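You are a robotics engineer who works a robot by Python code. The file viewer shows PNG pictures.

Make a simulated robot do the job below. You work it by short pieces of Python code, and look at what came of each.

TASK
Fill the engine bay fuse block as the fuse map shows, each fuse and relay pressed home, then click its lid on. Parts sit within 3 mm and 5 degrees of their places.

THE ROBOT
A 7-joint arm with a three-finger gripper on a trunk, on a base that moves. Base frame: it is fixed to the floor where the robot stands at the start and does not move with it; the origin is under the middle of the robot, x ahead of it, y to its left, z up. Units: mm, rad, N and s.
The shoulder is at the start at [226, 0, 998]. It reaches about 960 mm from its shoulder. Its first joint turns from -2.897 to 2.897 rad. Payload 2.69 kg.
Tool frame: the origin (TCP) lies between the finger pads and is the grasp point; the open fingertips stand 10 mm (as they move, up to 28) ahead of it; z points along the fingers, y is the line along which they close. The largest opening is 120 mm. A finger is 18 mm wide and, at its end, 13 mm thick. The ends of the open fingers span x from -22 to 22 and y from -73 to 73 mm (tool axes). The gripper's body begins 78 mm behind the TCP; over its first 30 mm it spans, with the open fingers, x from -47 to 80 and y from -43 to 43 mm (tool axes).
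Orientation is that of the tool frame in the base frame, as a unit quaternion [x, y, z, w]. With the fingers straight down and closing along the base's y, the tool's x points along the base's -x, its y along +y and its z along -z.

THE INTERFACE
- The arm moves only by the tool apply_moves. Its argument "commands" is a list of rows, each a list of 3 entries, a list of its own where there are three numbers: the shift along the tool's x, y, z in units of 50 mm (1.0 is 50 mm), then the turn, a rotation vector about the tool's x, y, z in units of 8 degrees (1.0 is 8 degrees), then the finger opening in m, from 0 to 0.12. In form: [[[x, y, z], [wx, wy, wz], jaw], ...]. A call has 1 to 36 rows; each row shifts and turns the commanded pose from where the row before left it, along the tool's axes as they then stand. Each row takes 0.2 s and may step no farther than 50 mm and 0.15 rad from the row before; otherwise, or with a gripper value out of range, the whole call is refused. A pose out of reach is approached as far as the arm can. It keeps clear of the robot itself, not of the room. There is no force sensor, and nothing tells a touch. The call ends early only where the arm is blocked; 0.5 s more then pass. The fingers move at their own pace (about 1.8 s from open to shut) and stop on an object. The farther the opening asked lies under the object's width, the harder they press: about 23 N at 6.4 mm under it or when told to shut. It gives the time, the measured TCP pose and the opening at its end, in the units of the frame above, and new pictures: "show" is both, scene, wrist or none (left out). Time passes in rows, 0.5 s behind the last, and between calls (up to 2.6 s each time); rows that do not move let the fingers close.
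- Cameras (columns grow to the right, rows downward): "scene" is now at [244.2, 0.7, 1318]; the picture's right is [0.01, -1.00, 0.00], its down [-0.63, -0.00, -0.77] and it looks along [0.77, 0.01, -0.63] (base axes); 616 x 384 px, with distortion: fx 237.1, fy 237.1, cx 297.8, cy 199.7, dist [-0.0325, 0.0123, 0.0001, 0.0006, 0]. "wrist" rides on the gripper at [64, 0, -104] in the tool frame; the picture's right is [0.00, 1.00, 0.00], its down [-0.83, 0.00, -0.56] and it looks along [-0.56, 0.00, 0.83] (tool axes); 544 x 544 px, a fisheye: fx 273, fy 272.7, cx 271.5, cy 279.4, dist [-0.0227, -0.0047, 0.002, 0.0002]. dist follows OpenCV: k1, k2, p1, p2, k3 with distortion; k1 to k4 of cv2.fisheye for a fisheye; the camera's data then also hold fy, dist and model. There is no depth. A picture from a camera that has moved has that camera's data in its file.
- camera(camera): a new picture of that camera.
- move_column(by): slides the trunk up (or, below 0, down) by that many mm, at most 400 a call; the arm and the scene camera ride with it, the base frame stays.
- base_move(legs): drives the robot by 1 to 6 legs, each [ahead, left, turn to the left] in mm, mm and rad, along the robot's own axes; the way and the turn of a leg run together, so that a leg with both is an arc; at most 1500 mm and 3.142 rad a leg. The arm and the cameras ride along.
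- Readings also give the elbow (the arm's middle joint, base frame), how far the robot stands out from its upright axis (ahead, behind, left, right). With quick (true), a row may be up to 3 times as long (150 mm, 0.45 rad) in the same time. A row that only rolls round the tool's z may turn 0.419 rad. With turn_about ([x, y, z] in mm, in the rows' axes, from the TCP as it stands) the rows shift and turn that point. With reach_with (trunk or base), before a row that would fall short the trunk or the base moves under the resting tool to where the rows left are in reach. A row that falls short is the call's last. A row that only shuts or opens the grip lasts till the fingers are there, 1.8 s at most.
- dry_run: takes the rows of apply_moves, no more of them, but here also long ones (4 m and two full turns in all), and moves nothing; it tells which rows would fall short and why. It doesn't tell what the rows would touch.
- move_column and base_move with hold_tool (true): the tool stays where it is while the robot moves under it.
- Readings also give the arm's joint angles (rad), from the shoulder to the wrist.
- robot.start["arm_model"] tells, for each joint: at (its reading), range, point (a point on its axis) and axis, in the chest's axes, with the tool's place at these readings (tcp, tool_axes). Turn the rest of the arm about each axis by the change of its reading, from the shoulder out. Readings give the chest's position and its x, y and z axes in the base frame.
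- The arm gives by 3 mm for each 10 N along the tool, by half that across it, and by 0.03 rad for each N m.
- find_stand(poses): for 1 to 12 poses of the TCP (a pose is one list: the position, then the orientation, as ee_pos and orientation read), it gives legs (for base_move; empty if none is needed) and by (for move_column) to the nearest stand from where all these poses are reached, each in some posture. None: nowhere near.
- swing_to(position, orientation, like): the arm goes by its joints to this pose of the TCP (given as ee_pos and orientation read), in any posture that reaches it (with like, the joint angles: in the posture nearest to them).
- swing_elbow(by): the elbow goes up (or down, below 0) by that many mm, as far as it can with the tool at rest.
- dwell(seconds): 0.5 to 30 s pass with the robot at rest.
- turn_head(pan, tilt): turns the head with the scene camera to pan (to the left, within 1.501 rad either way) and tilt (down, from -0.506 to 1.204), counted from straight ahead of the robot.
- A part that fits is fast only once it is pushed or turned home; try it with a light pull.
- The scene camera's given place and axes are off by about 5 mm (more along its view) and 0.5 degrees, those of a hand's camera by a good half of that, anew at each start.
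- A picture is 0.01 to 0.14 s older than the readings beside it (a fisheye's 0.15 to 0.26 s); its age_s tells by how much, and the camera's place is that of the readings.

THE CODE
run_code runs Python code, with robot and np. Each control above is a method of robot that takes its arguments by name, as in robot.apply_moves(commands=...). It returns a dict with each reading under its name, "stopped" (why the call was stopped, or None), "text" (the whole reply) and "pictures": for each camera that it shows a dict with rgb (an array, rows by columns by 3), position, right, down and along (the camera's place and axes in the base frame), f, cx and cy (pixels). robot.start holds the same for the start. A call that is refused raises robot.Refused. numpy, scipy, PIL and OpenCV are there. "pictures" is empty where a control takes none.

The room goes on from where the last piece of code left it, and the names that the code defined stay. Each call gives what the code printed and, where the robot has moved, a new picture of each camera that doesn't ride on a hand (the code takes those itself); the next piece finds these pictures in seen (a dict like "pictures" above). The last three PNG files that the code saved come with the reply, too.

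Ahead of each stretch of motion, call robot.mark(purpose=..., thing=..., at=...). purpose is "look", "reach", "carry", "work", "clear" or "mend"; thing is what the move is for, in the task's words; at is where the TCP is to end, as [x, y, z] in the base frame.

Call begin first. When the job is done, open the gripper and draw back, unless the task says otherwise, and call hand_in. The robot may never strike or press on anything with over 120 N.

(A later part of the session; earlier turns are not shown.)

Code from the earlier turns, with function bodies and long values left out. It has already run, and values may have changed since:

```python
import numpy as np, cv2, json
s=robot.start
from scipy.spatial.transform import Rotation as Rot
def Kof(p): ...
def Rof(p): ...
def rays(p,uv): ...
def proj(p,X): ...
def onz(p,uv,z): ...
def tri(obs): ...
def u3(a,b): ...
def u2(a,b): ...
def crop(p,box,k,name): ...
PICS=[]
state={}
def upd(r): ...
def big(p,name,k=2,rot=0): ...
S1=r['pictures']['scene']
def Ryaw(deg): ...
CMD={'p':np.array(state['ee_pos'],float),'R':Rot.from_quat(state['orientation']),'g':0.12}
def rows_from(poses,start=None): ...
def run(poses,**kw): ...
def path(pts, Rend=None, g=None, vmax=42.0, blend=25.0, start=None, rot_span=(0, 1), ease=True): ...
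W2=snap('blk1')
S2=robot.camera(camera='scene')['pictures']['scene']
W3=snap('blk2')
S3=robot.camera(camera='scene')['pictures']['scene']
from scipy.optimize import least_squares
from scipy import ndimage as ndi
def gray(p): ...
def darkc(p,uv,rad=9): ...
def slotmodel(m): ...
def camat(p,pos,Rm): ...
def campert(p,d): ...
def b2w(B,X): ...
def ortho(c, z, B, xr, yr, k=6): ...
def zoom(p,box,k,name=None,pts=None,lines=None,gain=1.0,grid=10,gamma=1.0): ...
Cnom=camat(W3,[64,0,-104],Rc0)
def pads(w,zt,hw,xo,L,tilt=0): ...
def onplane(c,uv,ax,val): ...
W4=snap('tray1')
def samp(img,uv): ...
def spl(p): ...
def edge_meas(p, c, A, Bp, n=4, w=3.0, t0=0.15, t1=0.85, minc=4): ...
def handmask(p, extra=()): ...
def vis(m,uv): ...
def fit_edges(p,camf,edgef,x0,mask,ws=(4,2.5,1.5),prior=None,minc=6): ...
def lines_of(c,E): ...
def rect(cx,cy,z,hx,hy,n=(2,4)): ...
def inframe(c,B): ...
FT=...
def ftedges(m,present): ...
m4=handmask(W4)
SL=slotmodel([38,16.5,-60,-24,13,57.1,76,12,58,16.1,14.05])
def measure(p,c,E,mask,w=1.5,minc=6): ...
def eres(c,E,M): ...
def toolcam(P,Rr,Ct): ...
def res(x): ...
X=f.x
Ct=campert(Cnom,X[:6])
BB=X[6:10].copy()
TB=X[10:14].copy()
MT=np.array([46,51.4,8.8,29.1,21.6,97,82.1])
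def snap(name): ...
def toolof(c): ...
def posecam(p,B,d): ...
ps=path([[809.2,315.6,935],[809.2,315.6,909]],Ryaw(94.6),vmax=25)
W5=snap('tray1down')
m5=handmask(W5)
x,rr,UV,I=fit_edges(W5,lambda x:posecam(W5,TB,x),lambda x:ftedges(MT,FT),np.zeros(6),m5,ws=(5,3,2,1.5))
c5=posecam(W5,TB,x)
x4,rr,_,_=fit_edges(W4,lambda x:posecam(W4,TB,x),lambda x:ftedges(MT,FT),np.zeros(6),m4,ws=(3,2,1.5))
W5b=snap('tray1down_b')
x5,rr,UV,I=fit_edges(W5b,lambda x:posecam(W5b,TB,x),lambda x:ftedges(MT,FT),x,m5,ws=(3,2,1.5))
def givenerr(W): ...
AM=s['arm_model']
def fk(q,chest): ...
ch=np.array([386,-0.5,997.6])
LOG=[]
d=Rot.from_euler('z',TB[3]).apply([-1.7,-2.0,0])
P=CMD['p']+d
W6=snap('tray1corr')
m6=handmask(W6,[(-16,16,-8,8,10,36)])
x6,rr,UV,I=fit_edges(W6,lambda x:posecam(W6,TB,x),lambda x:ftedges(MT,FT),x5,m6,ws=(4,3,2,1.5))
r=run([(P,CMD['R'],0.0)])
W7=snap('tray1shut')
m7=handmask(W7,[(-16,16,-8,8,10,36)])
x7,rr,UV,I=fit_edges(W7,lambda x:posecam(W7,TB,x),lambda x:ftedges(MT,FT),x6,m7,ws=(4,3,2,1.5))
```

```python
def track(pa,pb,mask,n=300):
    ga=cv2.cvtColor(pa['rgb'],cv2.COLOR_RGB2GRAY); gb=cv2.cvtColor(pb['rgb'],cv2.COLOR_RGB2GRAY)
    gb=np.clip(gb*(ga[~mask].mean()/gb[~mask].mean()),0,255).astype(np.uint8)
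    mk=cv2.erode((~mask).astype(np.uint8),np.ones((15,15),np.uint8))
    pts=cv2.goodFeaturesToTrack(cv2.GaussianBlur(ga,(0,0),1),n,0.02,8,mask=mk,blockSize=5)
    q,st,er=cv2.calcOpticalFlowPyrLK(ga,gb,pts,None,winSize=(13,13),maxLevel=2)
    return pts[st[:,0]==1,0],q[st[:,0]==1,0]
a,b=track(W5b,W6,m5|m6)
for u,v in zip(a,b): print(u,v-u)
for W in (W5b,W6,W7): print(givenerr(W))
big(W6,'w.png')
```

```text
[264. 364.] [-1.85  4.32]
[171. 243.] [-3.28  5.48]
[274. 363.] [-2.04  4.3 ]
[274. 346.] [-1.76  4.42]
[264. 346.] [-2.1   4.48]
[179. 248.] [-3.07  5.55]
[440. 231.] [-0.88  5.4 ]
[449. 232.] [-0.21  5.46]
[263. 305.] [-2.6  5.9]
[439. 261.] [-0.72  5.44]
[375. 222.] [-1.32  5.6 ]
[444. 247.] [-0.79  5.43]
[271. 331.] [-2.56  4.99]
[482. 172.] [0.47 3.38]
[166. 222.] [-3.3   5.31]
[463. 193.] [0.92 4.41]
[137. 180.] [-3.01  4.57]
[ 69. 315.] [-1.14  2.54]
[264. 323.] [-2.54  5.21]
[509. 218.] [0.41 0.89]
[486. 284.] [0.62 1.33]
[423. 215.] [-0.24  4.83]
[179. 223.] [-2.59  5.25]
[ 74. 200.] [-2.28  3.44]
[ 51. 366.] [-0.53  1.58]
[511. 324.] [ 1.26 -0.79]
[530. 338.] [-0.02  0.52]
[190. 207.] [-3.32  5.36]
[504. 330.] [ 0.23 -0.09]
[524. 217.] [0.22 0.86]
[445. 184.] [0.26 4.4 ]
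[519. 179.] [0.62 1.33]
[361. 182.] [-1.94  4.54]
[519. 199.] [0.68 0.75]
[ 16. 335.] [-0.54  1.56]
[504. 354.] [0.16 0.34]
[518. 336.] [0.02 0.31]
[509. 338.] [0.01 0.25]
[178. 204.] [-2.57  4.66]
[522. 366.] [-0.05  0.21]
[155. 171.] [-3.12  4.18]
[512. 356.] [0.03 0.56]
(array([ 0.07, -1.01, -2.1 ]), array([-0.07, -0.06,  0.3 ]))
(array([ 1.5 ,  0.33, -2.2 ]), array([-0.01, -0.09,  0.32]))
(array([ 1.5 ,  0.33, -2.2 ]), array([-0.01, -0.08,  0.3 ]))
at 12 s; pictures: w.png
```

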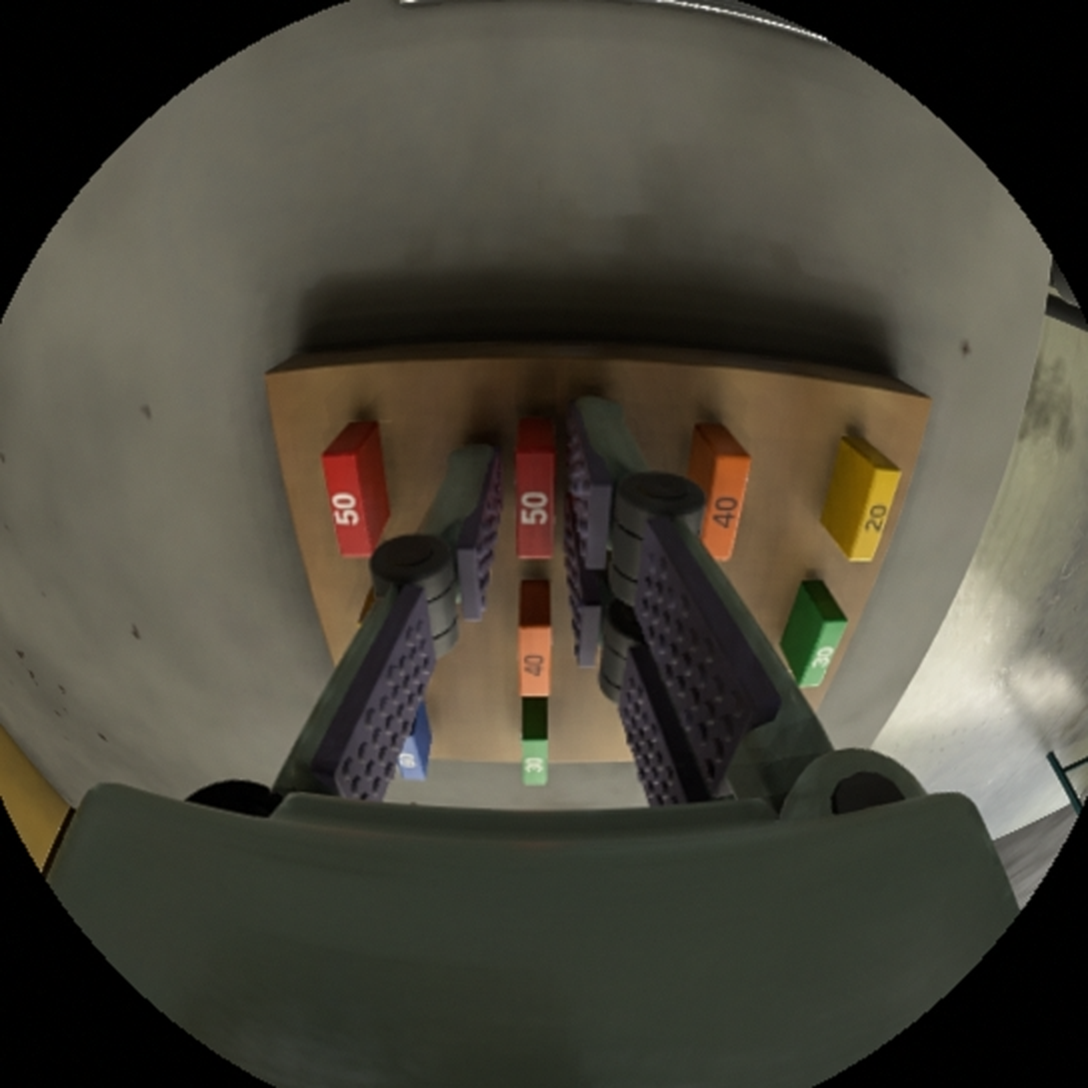

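```python
def slotc(k): return SL[k].mean(0)
Pw=b2w(BB,slotc('F1')); print(Pw)
robot.mark(purpose='carry',thing='red 50 A fuse to slot F1',at=[Pw[0],Pw[1],937])
P0=CMD['p'].copy()
ps=path([P0+[0,0,75],[Pw[0],Pw[1],992],[Pw[0],Pw[1],964]],Ryaw(94.75),vmax=40,blend=35)
print(np.array([q[0] for q in ps]))
r=run(ps); print(r['joint angles'])
W8=snap('F1hover'); big(W8,'w.png'); zoom(W8,(200,150,340,310),8,'a.png',gain=1.5)
S4=robot.camera(camera='scene')['pictures']['scene']; zoom(S4,(195,220,275,310),12,'b.png')
```

```text
[742.41 111.16 903.96]
[[807.67 313.47 921.25]
 [807.67 313.47 945.74]
 [803.86 301.66 978.68]
 [792.98 267.93 985.8 ]
 [781.71 232.99 987.18]
 [770.44 198.04 988.56]
 [759.17 163.1  989.95]
 [747.9  128.18 989.96]
 [742.44 111.23 976.24]
 [742.41 111.16 964.  ]]
t 14.6 rows 10 cmd [742.41 111.16 964.  ] ee [741.6, 109.0, 963.8] err [-0.81 -2.16 -0.2 ] rot err [-0.08 -0.08 -0.13] grip 9.1 stopped None
[-1.716, 1.895, 1.016, 2.349, 0.949, 1.703, 0.717]
at 15 s; pictures: scene, w.png, a.png, b.png
```

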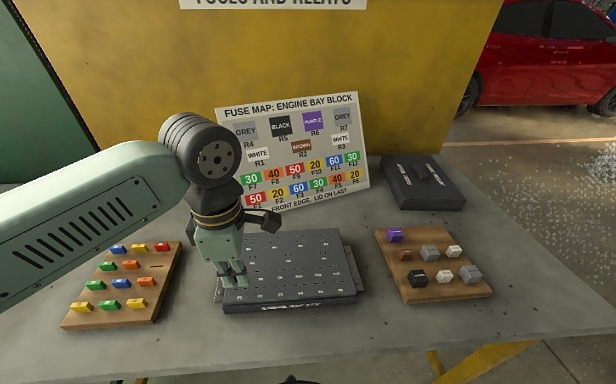

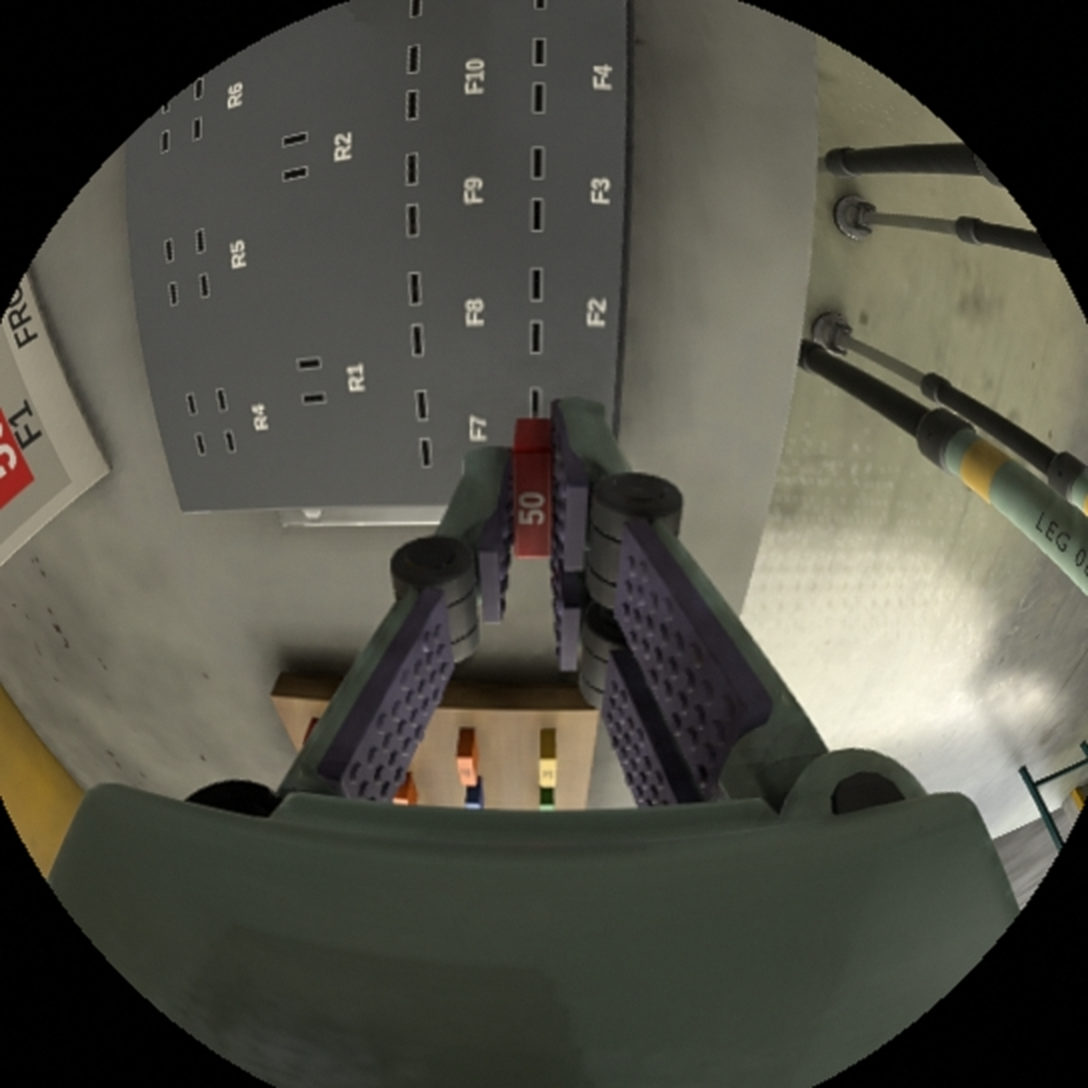

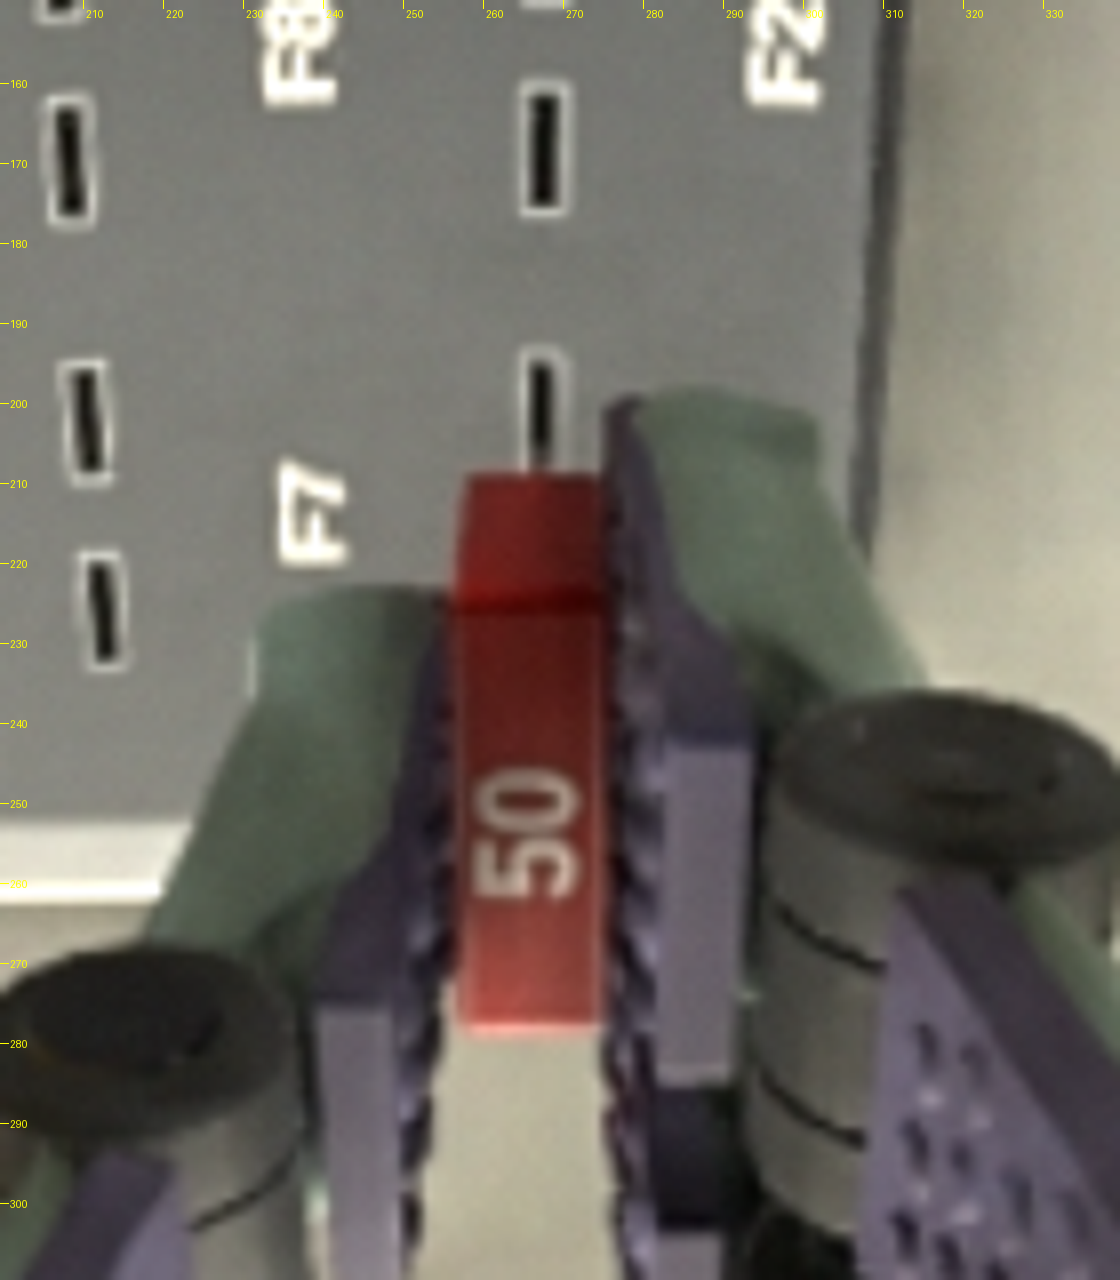

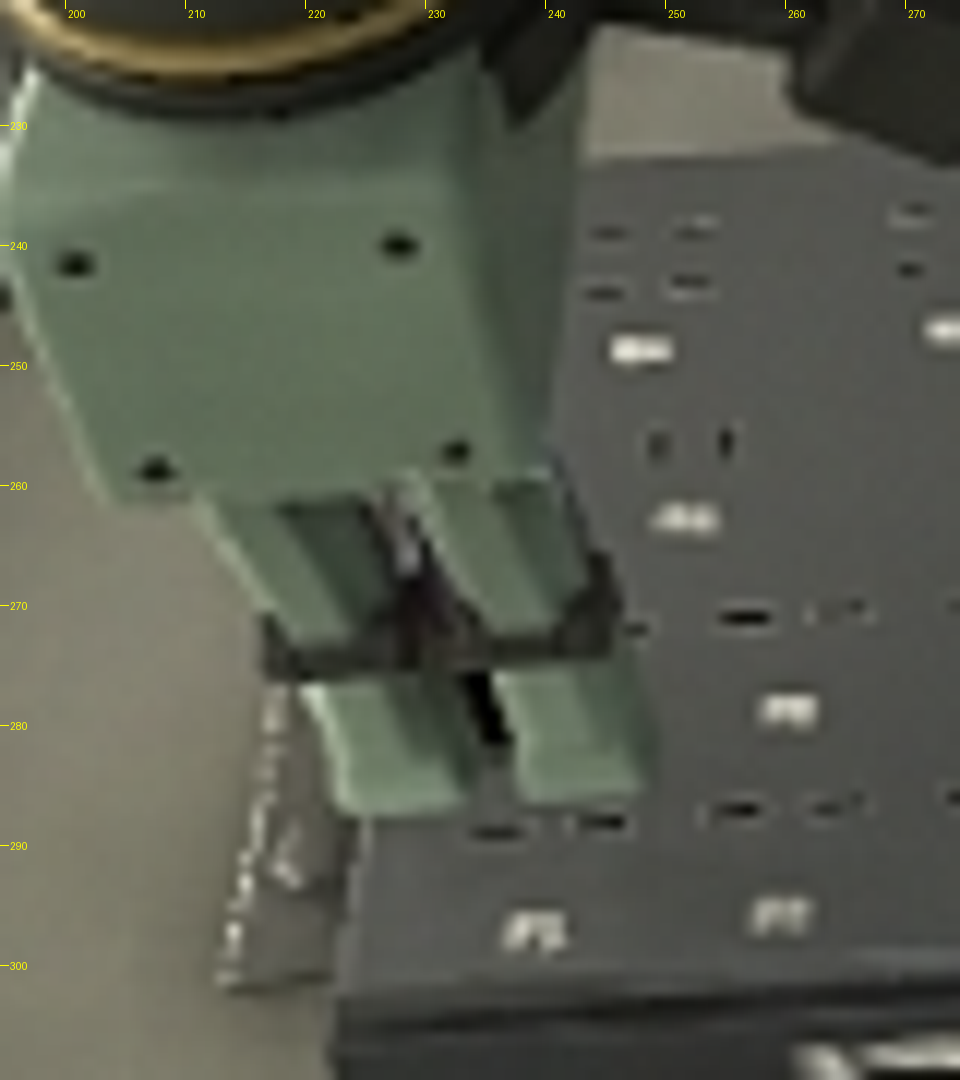

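```python
FILLED={}
PART={'F':(8.8,29.1,21.6),'m':(15,22.5,25),'M':(28,28,25)}
def kind(k): return 'F' if k[0]=='F' else ('m' if int(k[1:])<=3 else 'M')
def partmask(c,m,skip=None):
    m=m.astype(np.uint8)
    for k in FILLED:
        if k==skip: continue
        a,b,h=PART[kind(k)]; cc=slotc(k)
        P=np.array([(cc[0]+sx*(a/2+1),cc[1]+sy*(b/2+1),z) for sx in(-1,0,1) for sy in(-1,0,1) for z in(0,h+1)])
        cv2.fillConvexPoly(m,cv2.convexHull(proj(c,P).round().astype(np.int32)),1)
    return m>0
def slotobs(p,c,mask):
    X3=[];UV=[]
    for k,v in SL.items():
        if k in FILLED: continue
        for q in v:
            d=q-c['position']
            if np.hypot(d[0],d[1])>1.0*abs(d[2]): continue
            e=np.array([0,5.5,0]) if kind(k)!='m' else np.array([5,0,0]); e2=np.array([2,0,0]) if kind(k)!='m' else np.array([0,2,0])
            uv=proj(c,[q,q+e+e2,q+e-e2,q-e+e2,q-e-e2])
            if not all(vis(mask,u) for u in uv): continue
            u,con=darkc(p,uv[0],rad=11)
            if con>20: X3.append(q);UV.append(u)
    return np.array(X3),np.array(UV)
def coarse(p,B,x,mask):
    # search a planar shift that puts the model's slots on dark spots
    G=cv2.GaussianBlur(gray(p),(0,0),0.8); G=G-cv2.GaussianBlur(G,(0,0),5)
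    Q=np.concatenate([v for k,v in SL.items() if k not in FILLED]); c=posecam(p,B,x)
    Q=Q[[vis(mask,u) for u in proj(c,Q)]]; best=None
    for dx in np.arange(-4,4.1,.5):
        for dy in np.arange(-4,4.1,1):
            sc=0
            for o in(-2,0,2):
                uv=proj(c,Q+[dx,dy+o,0]); sc+=ndi.map_coordinates(G,[uv[:,1],uv[:,0]],order=1).sum()
            if best is None or sc<best[0]: best=(sc,dx,dy)
    x=x.copy(); x[:3]-=Rot.from_euler('z',B[3]).apply([best[1],best[2],0]); return x
def blockpnp(p,extra=(),x0=None):
    hm=handmask(p,extra); x=np.zeros(6) if x0 is None else x0.copy()
    x=coarse(p,BB,x,partmask(posecam(p,BB,x),hm))
    for it in range(3):
        c=posecam(p,BB,x); X3,UV=slotobs(p,c,partmask(c,hm))
        f=least_squares(lambda x:np.r_[(proj(posecam(p,BB,x),X3)-UV).ravel(),x[3:]/0.005*.15],x,loss='soft_l1',f_scale=.3,x_scale='jac'); x=f.x
    return x,f.fun[:-3].reshape(-1,2),X3,UV
HB=[(-17,17,-6,6,9,46)]
x8,rr,X3,UV=blockpnp(W8,HB); print(x8[:3],np.degrees(x8[3:]),len(rr),rr.std(0)); c8=posecam(W8,BB,x8); print(toolof(c8)[0],slotc('F1'))
LOG.append((W8['name'],r['joint angles'],W8['cmd'],x8,'B'))
def partpose(h):
    # h: place of the body's bottom centre in the tool frame, and a small turn; part axes: x across (tool -y), y along (tool -x), z up
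    return np.array(h[:3]),Rot.from_rotvec(h[3:6]).as_matrix()@np.array([[0,-1,0],[-1,0,0],[0,0,-1.]])
def heldedges(h,dim):
    T,L,H=dim; t,Rm=partpose(h); f=lambda *q:t+Rm@np.array(q)
    E=[(f(-T/2,-L/2,0),f(T/2,-L/2,0),3),(f(-T/2,-L/2,H),f(T/2,-L/2,H),3),(f(-T/2,L/2,H),f(T/2,L/2,H),3)]
    E+=[(f(sx*T/2,-L/2,H),f(sx*T/2,L/2,H),6) for sx in(-1,1)]+[(f(sx*T/2,-L/2,0),f(sx*T/2,-L/2,H),3) for sx in(-1,1)]
    return E
Pt,Rt=toolof(posecam(W7,TB,x7)); h0=np.r_[Rt.inv().apply([23,-51.4,0]-Pt),0,0,0]; print('held, from tray',h0)
h,rr,UVh,I=fit_edges(W8,lambda x:Ct,lambda h:heldedges(h,PART['F']),h0,None,ws=(2.5,1.5),prior=lambda h:np.r_[(h[2]-h0[2])/0.2*.3,h[3:]/0.01*.3])
print(h[:3],np.degrees(h[3:]),np.c_[I,rr].T)
zoom(W8,(230,185,310,295),12,'a.png',gain=1.8,pts=UVh,lines=lines_of(Ct,heldedges(h,PART['F'])))
```

```text
[-0.23  1.29  3.14] [ 0.01 -0.06  0.21] 26 [0.05 0.11]
[-60.12  96.3   63.18] [-60.  95.   0.]
held, from tray [ 0.72  0.6  32.56  0.    0.    0.  ]
[ 0.95 -0.11 32.55] [-0.37  2.14 -0.06] [[ 0.    0.    0.    1.    1.    1.    3.    3.    3.    3.    3.    3.    4.    4.    4.    4.    4.    5.    6.    6.    6.  ]
 [-0.1  -0.03 -0.09 -0.04  0.09  0.16 -0.71 -0.45 -0.1   0.19  0.07  0.04  0.09 -0.   -0.13  0.24 -0.09  1.19 -0.02 -0.12  0.19]]
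at 15 s; pictures: a.png
```

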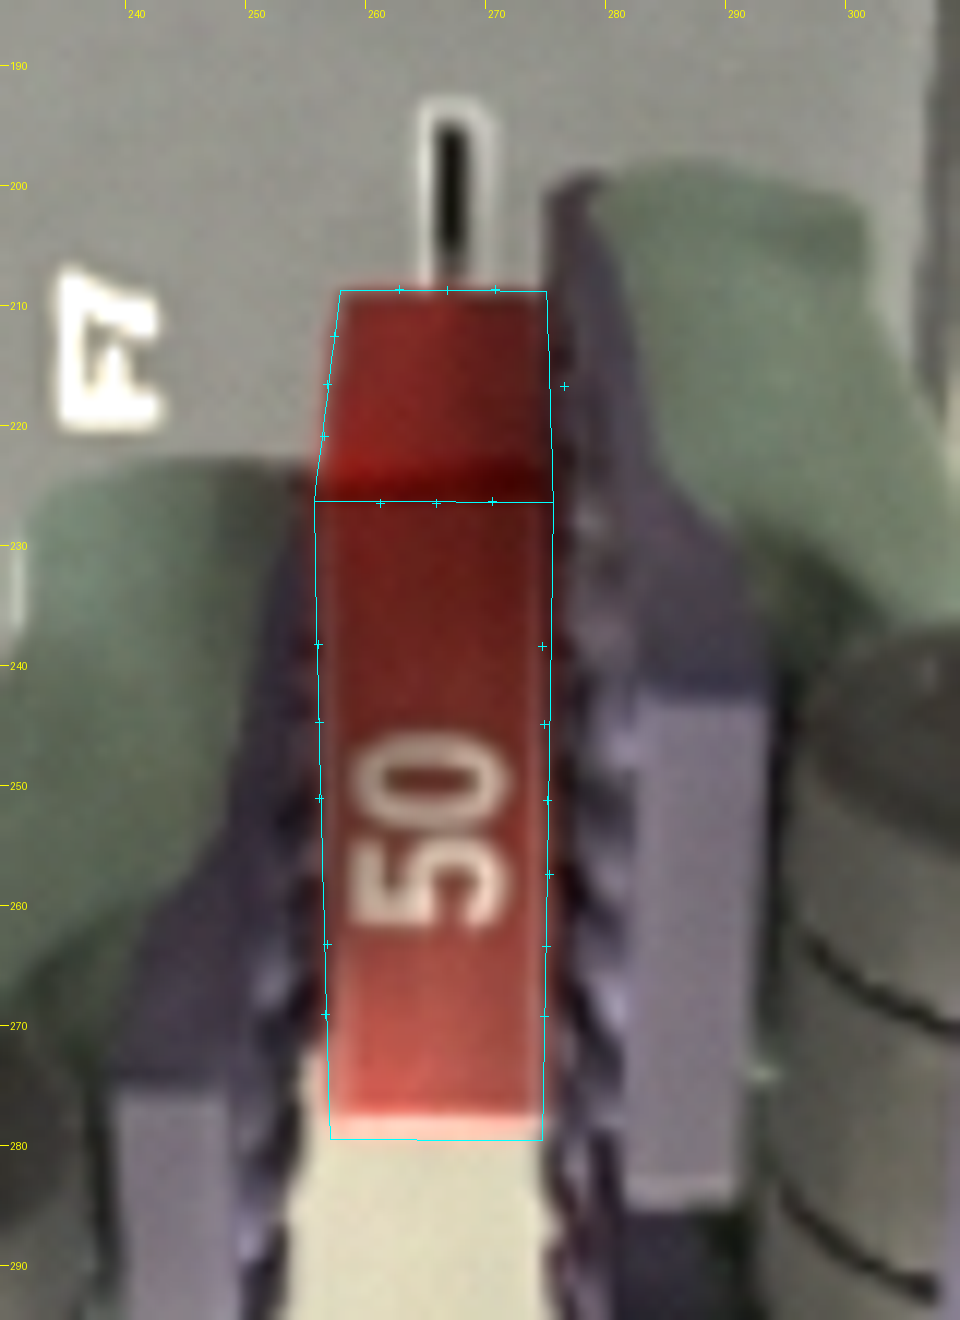

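```python
HELD=np.array([0.75,-0.1,32.56]); BL=12.7
def where(p,k,x0=None,show=True):
    x,rr,X3,UV=blockpnp(p,HB,x0); c=posecam(p,BB,x); P,Rr=toolof(c)
    tip=P+Rr.apply(HELD+[0,0,BL]); bot=P+Rr.apply(HELD); e=tip-slotc(k)
    rot=np.degrees((Rr*Ryaw(90).inv()).as_rotvec())
    LOG.append((p['name'],state['joint angles'],p['cmd'],x,'B'))
    if show: print(p['name'],'pose err',x[:3],np.degrees(x[3:]),'n',len(rr),'rms',rr.std(0),'| tip off',e,'body z',round(bot[2],2),'rot',rot)
    return x,e,rot
def nudge(d,drot=None):
    P=CMD['p']+Rot.from_euler('z',BB[3]).apply(d)
    Rn=CMD['R'] if drot is None else Rot.from_rotvec(Rot.from_euler('z',BB[3]).apply(np.radians(drot)))*CMD['R']
    return P,Rn
x8,e,rot=where(W8,'F1',x8); LOG.pop()
P,Rn=nudge([-e[0],-e[1],-13])
r=run(path([P],Rn,vmax=8,ease=False)); print(r['joint angles'])
W9=snap('F1near'); x9,e,rot=where(W9,'F1',x8)
zoom(W9,(200,150,340,310),8,'a.png',gain=1.5)
```

```text
F1hover pose err [-0.23  1.29  3.14] [ 0.01 -0.06  0.21] n 26 rms [0.05 0.11] | tip off [ 0.03  0.56 17.92] body z 30.62 rot [ 0.   -0.06  0.18]
t 15.4 rows 2 cmd [742.43 110.6  951.  ] ee [742.5, 109.3, 951.4] err [ 0.07 -1.3   0.4 ] rot err [-0.08 -0.08 -0.13] grip 9.1 stopped None
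[-1.714, 1.881, 1.047, 2.37, 0.979, 1.684, 0.712]
F1near pose err [1.   1.17 3.71] [-0.04 -0.08  0.21] n 26 rms [0.06 0.11] | tip off [ 1.22 -0.26  5.5 ] body z 18.2 rot [-0.04 -0.08  0.18]
at 15 s; pictures: scene, a.png
```

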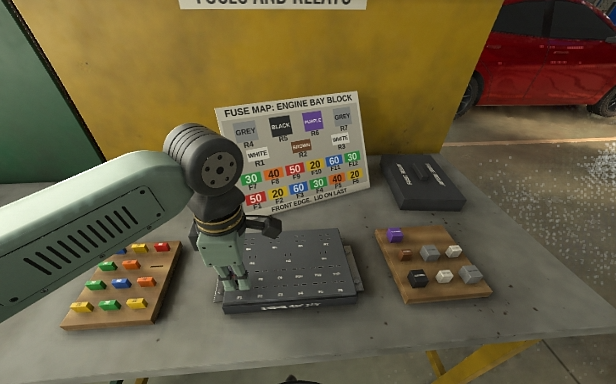

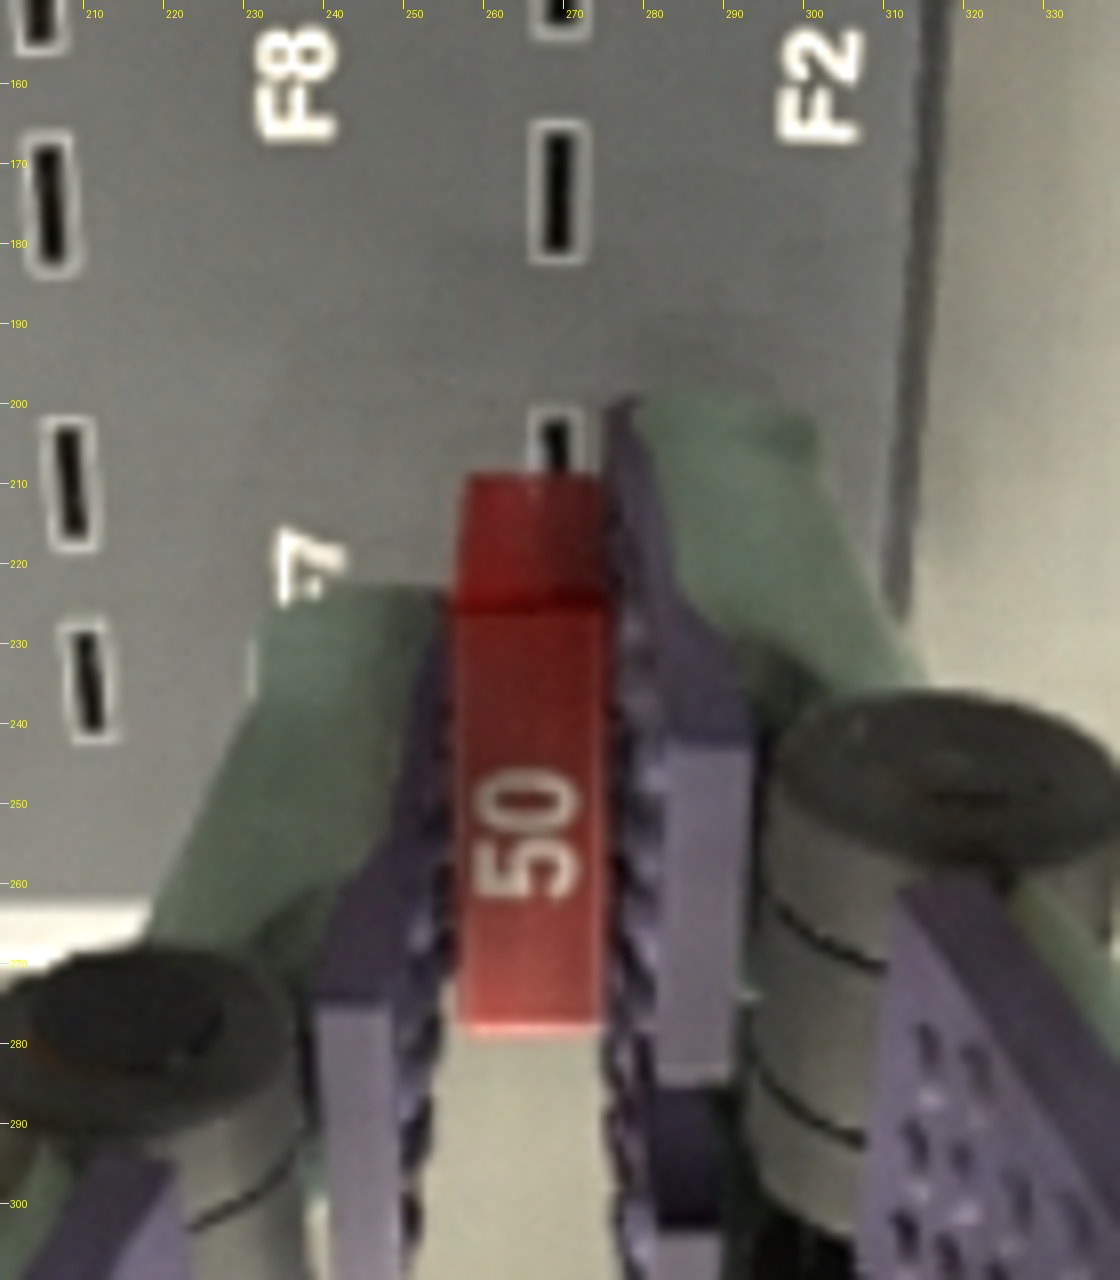

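```python
P,Rn=nudge([-e[0],-e[1],-3])
r=run([(P,Rn,0.0)]); print(r['joint angles'])
W10=snap('F1near2'); x10,e,rot=where(W10,'F1',x9)
```

```text
t 15.8 rows 1 cmd [741.19 110.75 948.  ] ee [742.9, 110.4, 947.3] err [ 1.71 -0.35 -0.7 ] rot err [-0.08 -0.08 -0.13] grip 9.1 stopped None
[-1.716, 1.878, 1.052, 2.379, 0.984, 1.679, 0.71]
F1near2 pose err [1.9  0.91 2.19] [-0.01 -0.19  0.19] n 26 rms [0.05 0.13] | tip off [ 0.96 -0.32  0.97] body z 13.67 rot [-0.03 -0.19  0.16]
at 16 s; pictures: scene
```

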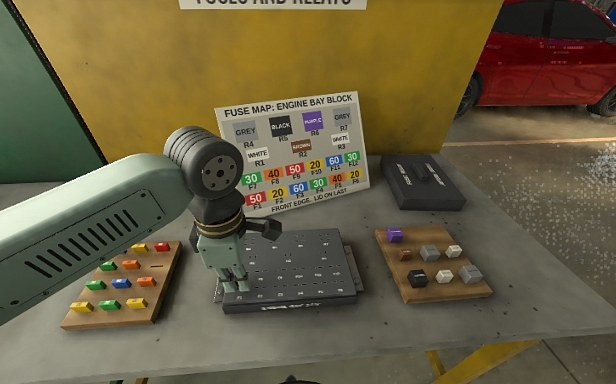

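```python
def fkfull(q,chest=ch):
    Rm=np.eye(3); t=np.zeros(3); ax_=[];pt_=[]
    for qi,q0,pt,ax in zip(q,AM['at'],AM['point'],AM['axis']):
        ax=np.array(ax)/np.linalg.norm(ax); pt=np.array(pt); ax_.append(Rm@ax); pt_.append(Rm@pt+t)
        Rj=Rot.from_rotvec(ax*(qi-q0)).as_matrix()
        t=t+Rm@(pt-Rj@pt); Rm=Rm@Rj
    P=Rm@np.array(AM['tcp'])+t; Z=Rot.from_euler('z',0.0014).as_matrix()
    J=np.array([np.r_[Z@np.cross(a,P-b),Z@a] for a,b in zip(ax_,pt_)]).T
    return Z@P+chest,Rot.from_matrix(Z@Rm@np.array(AM['tool_axes']).T),J
for nm,q,c,xx,fr in LOG:
    P,Rr,J=fkfull(q); W=[w for w in PICS if w['name']==nm][0]
    print('%-10s'%nm,'true',xx[:3],np.degrees(xx[3:]),'fk',P-c[0],np.degrees((Rr*c[1].inv()).as_rotvec()),'ee',W['ee']-c[0],'cam',givenerr(W)[0])
print(J)
print(fkfull(LOG[1][1])[2])
```

```text
tray1      true [-0.24 -1.13 -0.19] [0.01 0.   0.19] fk [-1.91  1.09 -1.92] [-0.26 -0.01  0.29] ee [-0.8 -0.3 -1.1] cam [-0.43  0.89 -0.1 ]
tray1down  true [1.25 2.22 0.31] [ 0.17 -0.11  0.09] fk [-0.66 -0.34 -0.86] [ 0.1  -0.01  0.21] ee [-0.2 -1.8 -0.7] cam [ 0.07 -1.01 -2.1 ]
tray1corr  true [ 1.55  2.3  -2.02] [ 0.29 -0.21  0.13] fk [-0.24  0.33 -0.75] [ 0.07 -0.12  0.3 ] ee [-0.17 -1.17 -0.9 ] cam [ 1.5   0.33 -2.2 ]
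F1hover    true [-0.23  1.29  3.14] [ 0.01 -0.06  0.21] fk [-0.88 -0.66 -1.65] [-0.   -0.01  0.2 ] ee [-0.81 -2.16 -0.2 ] cam [-0.31 -1.38 -2.2 ]
F1near     true [1.   1.17 3.71] [-0.04 -0.08  0.21] fk [ 0.12  0.01 -1.79] [-0.01 -0.02  0.16] ee [ 0.07 -1.3   0.4 ] cam [ 1.47 -0.32 -1.8 ]
F1near2    true [1.9  0.91 2.19] [-0.01 -0.19  0.19] fk [ 0.2  -0.74 -2.05] [ 0.02 -0.01  0.08] ee [ 1.71 -0.35 -0.7 ] cam [ 0.51 -1.47 -1.7 ]
[[ 110.38   -7.54  -82.04 -247.88  164.02 -167.93   -0.03]
 [-255.38   51.09   70.05 -147.01  166.96  164.96   -0.04]
 [   0.     71.91 -256.19 -194.4     0.05    0.02   -0.  ]
 [   0.      0.99   -0.14    0.45    0.71    0.7     0.  ]
 [   0.      0.15    0.94    0.33   -0.7     0.71    0.  ]
 [  -1.      0.      0.3    -0.83    0.11    0.     -1.  ]]
[[ 315.62  -16.41 -147.16  -72.83   45.9  -230.76   -0.03]
 [-322.54   87.94   46.15 -301.56  227.68   46.51   -0.04]
 [   0.    251.08 -367.95  -88.4     0.37    0.03   -0.  ]
 [   0.      0.98   -0.18    0.21    0.97    0.2     0.  ]
 [   0.      0.18    0.96    0.23   -0.2     0.98    0.  ]
 [  -1.      0.      0.19   -0.95    0.16    0.     -1.  ]]
at 16 s; pictures: none, as the robot has not moved
```

```python
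S5=robot.camera(camera='scene')['pictures']['scene']
def shift(pa,pb,box):
    a=gray(pa)[box[1]:box[3],box[0]:box[2]]; b=gray(pb)[box[1]:box[3],box[0]:box[2]]
    M=np.eye(2,3,dtype=np.float32)
    _,M=cv2.findTransformECC(a,b,M,cv2.MOTION_TRANSLATION,(3,100,1e-5),None,3); return M[:,2]
for nm,S in(('S2',S2),('S3',S3),('S4',S4),('S5',S5)):
    print(nm,[shift(S1,S,b) for b in((385,225,500,305),(185,0,370,14),(480,0,560,12))],S['position'])
for nm,S in(('S4',S4),('S5',S5)):
    print(nm,[shift(S3,S,b) for b in((385,225,500,305),(290,90,370,200),(60,280,160,335),(490,10,600,100))])
```

```text
Traceback (most recent call last):
  File "code25", line 8, in <module>
    print(nm,[shift(S1,S,b) for b in((385,225,500,305),(185,0,370,14),(480,0,560,12))],S['position'])
              ~~~~~^^^^^^^^
  File "code25", line 6, in shift
    _,M=cv2.findTransformECC(a,b,M,cv2.MOTION_TRANSLATION,(3,100,1e-5),None,3); return M[:,2]
        ~~~~~~~~~~~~~~~~~~~~^^^^^^^^^^^^^^^^^^^^^^^^^^^^^^^^^^^^^^^^^^^^^^^^^^
cv2.error: OpenCV(4.12.0) /io/opencv/modules/video/src/ecc.cpp:589: error: (-7:Iterations do not converge) The algorithm stopped before its convergence. The correlation is going to be minimized. Images may be uncorrelated or non-overlapped in function 'findTransformECC'
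at 16 s; pictures: none, as the robot has not moved
```

```python
for nm,S in(('S1',S1),('S2',S2),('S3',S3),('S4',S4),('S5',S5)):
    print(nm,[shift(S3,S,b) for b in((385,262,495,305),(185,0,370,14))],S['position'])
for nm,S in(('S4',S4),('S5',S5)):
    print(nm,[shift(S3,S,b) for b in((385,225,500,305),(290,90,370,200),(60,280,160,335),(490,10,600,100))])
```

```text
S1 [array([-0.26,  0.06], dtype=float32), array([0.02, 0.28], dtype=float32)] [ 503.7    0.2 1318. ]
S2 [array([-0.43,  0.68], dtype=float32), array([0.02, 0.95], dtype=float32)] [ 504.2    0.2 1319.2]
S3 [array([0., 0.], dtype=float32), array([0., 0.], dtype=float32)] [ 504.1    0.2 1317.1]
S4 [array([-0.32,  0.68], dtype=float32), array([0.11, 0.97], dtype=float32)] [ 504.2    0.2 1319.3]
S5 [array([-0.33,  0.67], dtype=float32), array([0.04, 1.04], dtype=float32)] [ 504.2    0.2 1319.3]
S4 [array([-0.29,  0.63], dtype=float32), array([-0.04,  0.66], dtype=float32), array([0.53, 0.58], dtype=float32), array([-0.11,  0.07], dtype=float32)]
S5 [array([-0.34,  0.64], dtype=float32), array([-0.08,  0.71], dtype=float32), array([0.68, 0.7 ], dtype=float32), array([-0.16,  0.11], dtype=float32)]
at 16 s; pictures: none, as the robot has not moved
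```

```python
W10b=snap('F1near2b'); x10,e,rot=where(W10b,'F1',x10)
zoom(W10b,(230,170,310,250),14,'a.png',gain=1.8)
print(r['text'])
```

```text
F1near2b pose err [1.9  0.91 2.18] [-0.01 -0.19  0.19] n 26 rms [0.05 0.13] | tip off [ 0.96 -0.32  0.97] body z 13.67 rot [-0.02 -0.19  0.16]
time_s: 15.8
ee_pos: [742.9, 110.4, 947.3]
orientation: [0.735, -0.678, 0.001, 0.0]
grip_width: 9.1
joint angles: [-1.716, 1.878, 1.052, 2.379, 0.984, 1.679, 0.71]
elbow: [470.3, 337.9, 1121.4]
joints allow a turn about the tool's z of: [2.443, -0.175]
trunk travel left (down, up): [-575.0, 38.0]
robot x, y, heading: [257.9, -2.7, 0.0]
stands out: [533.0, 306.0, 416.0, 306.0]
chest position: [385.7, -1.0, 999.4]
chest axes: [[1.0, -0.0014, 0.0], [0.0014, 1.0, 0.0], [0.0, 0.0, 1.0]]
head pan, tilt: [0.007, 0.688]
at 16 s; pictures: a.png
```

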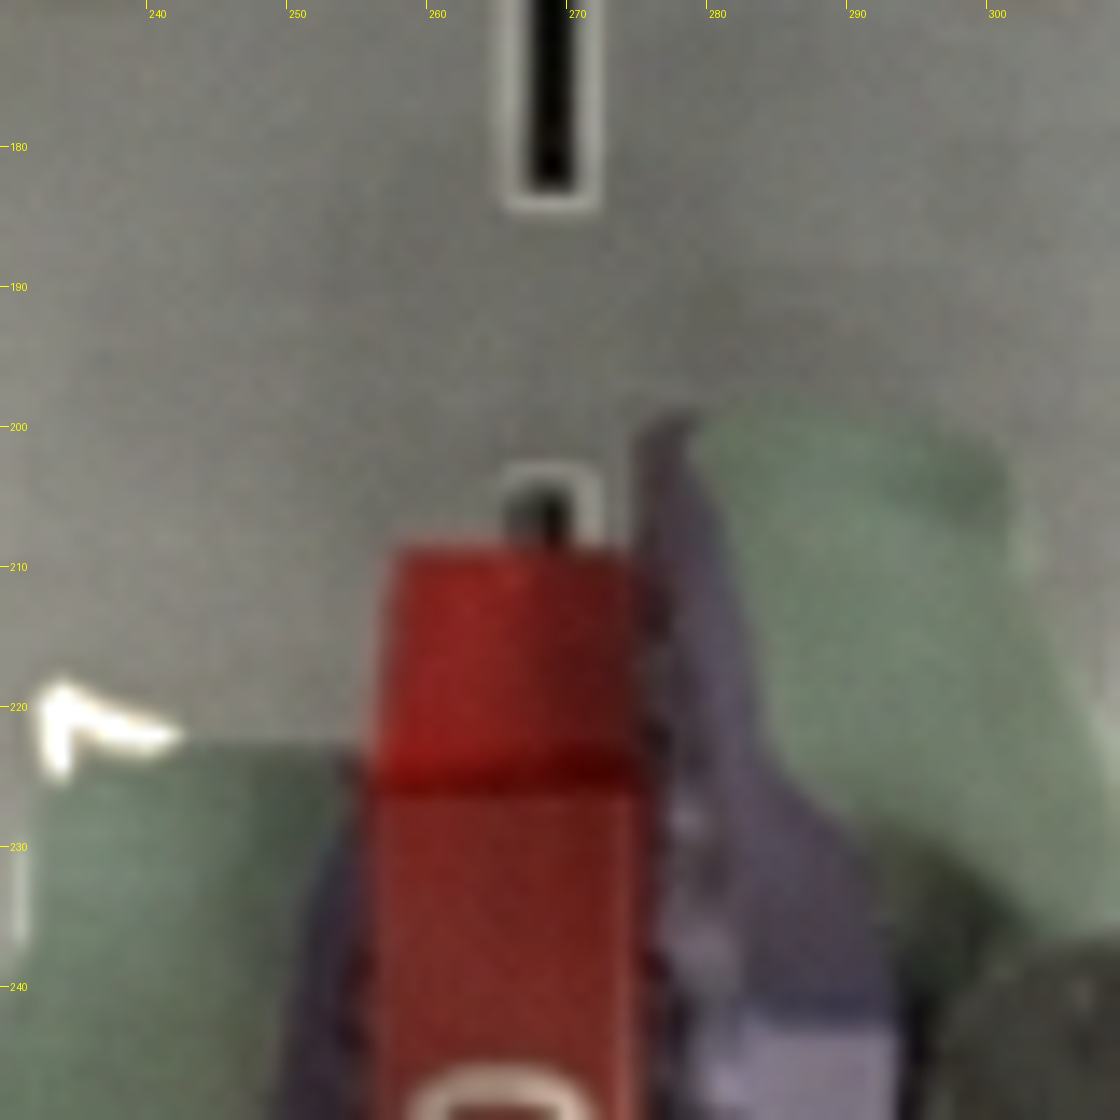

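```python
P1,Rn=nudge([-1.1,0.3,0]); P2,_=nudge([-1.1,0.3,-5])
r=run([(P1,Rn,0.0),(P2,Rn,0.0)]); print(r['joint angles'])
W11=snap('F1in'); x11,e,rot=where(W11,'F1',x10)
zoom(W11,(230,170,310,290),10,'a.png',gain=1.8)
```

```text
t 16.6 rows 2 cmd [740.07 110.96 943.  ] ee [740.7, 110.8, 943.6] err [ 0.63 -0.16  0.6 ] rot err [ 0.01 -0.16 -0.13] grip 9.1 stopped None
[-1.723, 1.869, 1.058, 2.388, 0.995, 1.674, 0.71]
F1in pose err [1.02 1.46 3.49] [ 0.   -0.14  0.19] n 26 rms [0.07 0.17] | tip off [-1.01  0.61 -2.73] body z 9.97 rot [-0.01 -0.14  0.16]
at 17 s; pictures: scene, a.png
```

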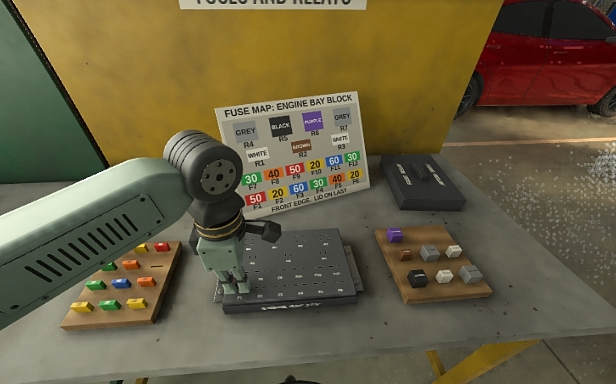

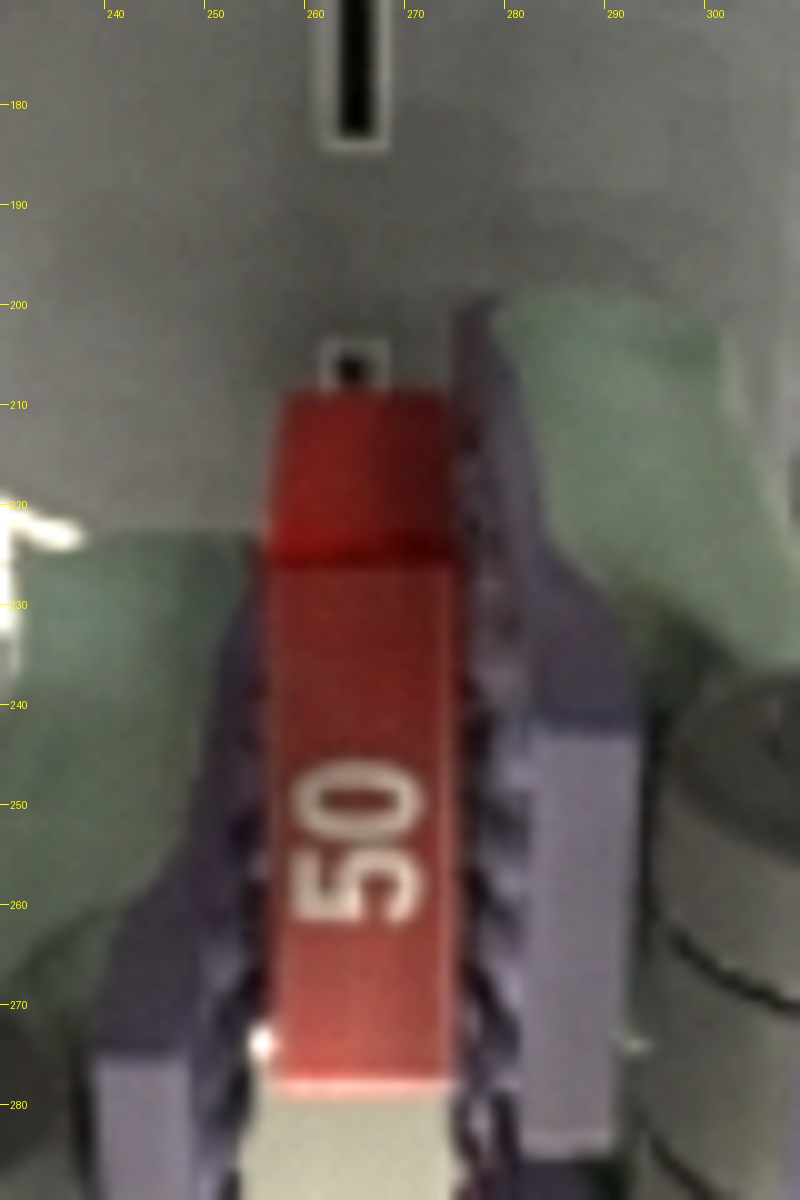

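```python
robot.mark(purpose='work',thing='press the 50 A fuse home in F1',at=[741,110.6,931])
P,Rn=nudge([0.6,-0.4,-12])
r=run(path([P],Rn,vmax=4,ease=False)); print(r['joint angles'])
W12=snap('F1press'); x12,e,rot=where(W12,'F1',x11)
zoom(W12,(230,170,310,290),10,'a.png',gain=1.8)
```

```text
t 17.7 rows 4 cmd [740.7  110.61 931.  ] ee [741.5, 110.1, 934.4] err [ 0.8  -0.51  3.4 ] rot err [ 0.25 -0.07  0.03] grip 9.1 stopped None
[-1.719, 1.862, 1.082, 2.402, 1.019, 1.663, 0.705]
F1press pose err [0.97 2.48 5.92] [ 0.16 -0.26  0.25] n 23 rms [0.07 0.14] | tip off [ -0.27   1.35 -12.3 ] body z 0.4 rot [ 0.13 -0.27  0.22]
at 18 s; pictures: scene, a.png
```

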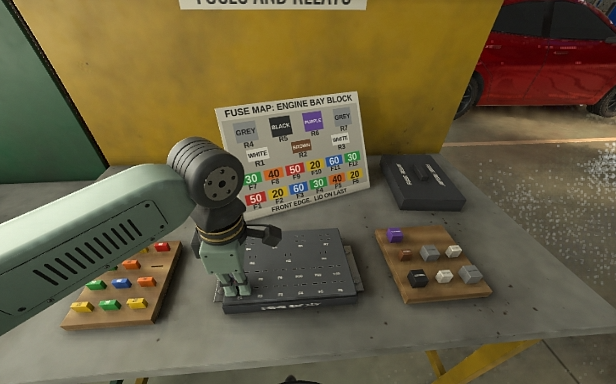

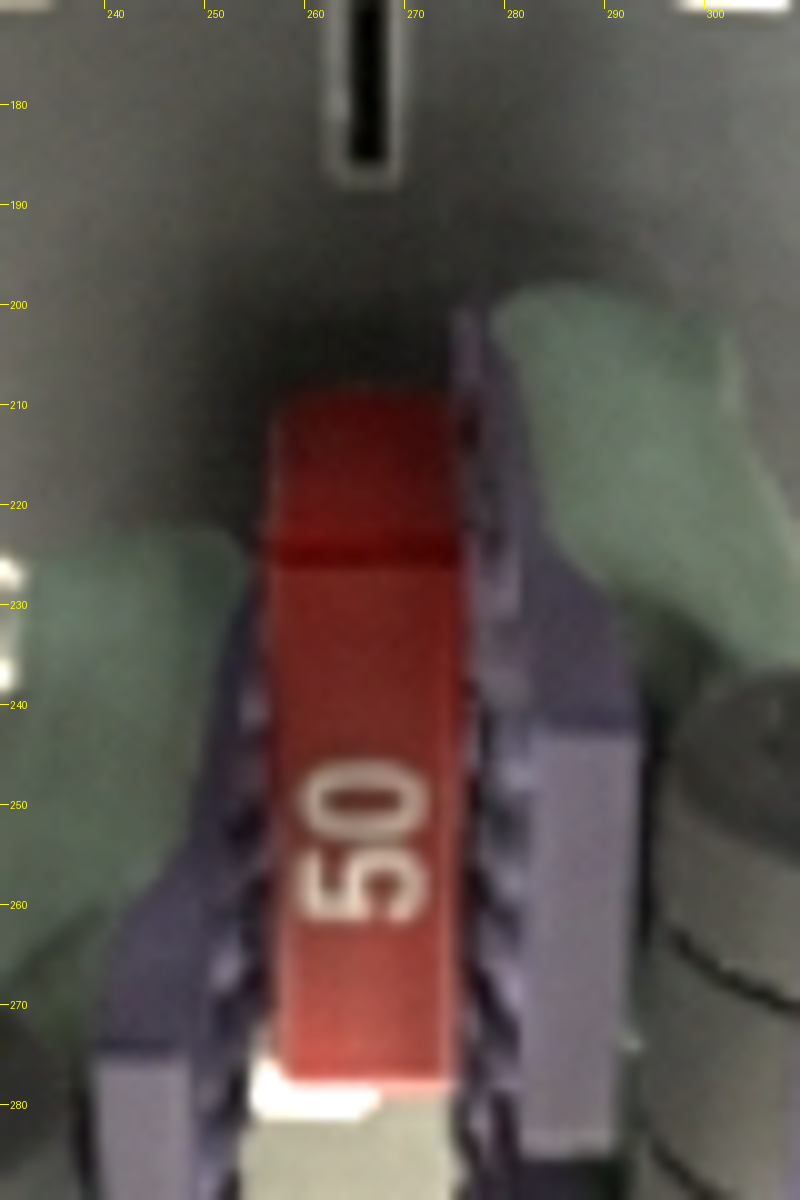

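```python
P,Rn=nudge([0,-0.6,-4])
r=run(path([P],Rn,vmax=4,ease=False)); print(r['joint angles'])
W13=snap('F1press2'); x13,e,rot=where(W13,'F1',x12)
zoom(W13,(230,170,310,290),10,'a.png',gain=1.8)
```

```text
t 18.3 rows 2 cmd [740.75 110.01 927.  ] ee [741.1, 110.8, 933.5] err [0.35 0.79 6.5 ] rot err [ 0.25 -0.07  0.03] grip 9.1 stopped None
[-1.717, 1.861, 1.086, 2.403, 1.023, 1.66, 0.703]
F1press2 pose err [1.02 3.06 6.55] [ 0.12 -0.23  0.23] n 22 rms [0.07 0.22] | tip off [ -0.19   1.29 -15.67] body z -2.97 rot [ 0.1  -0.24  0.2 ]
at 18 s; pictures: scene, a.png
```

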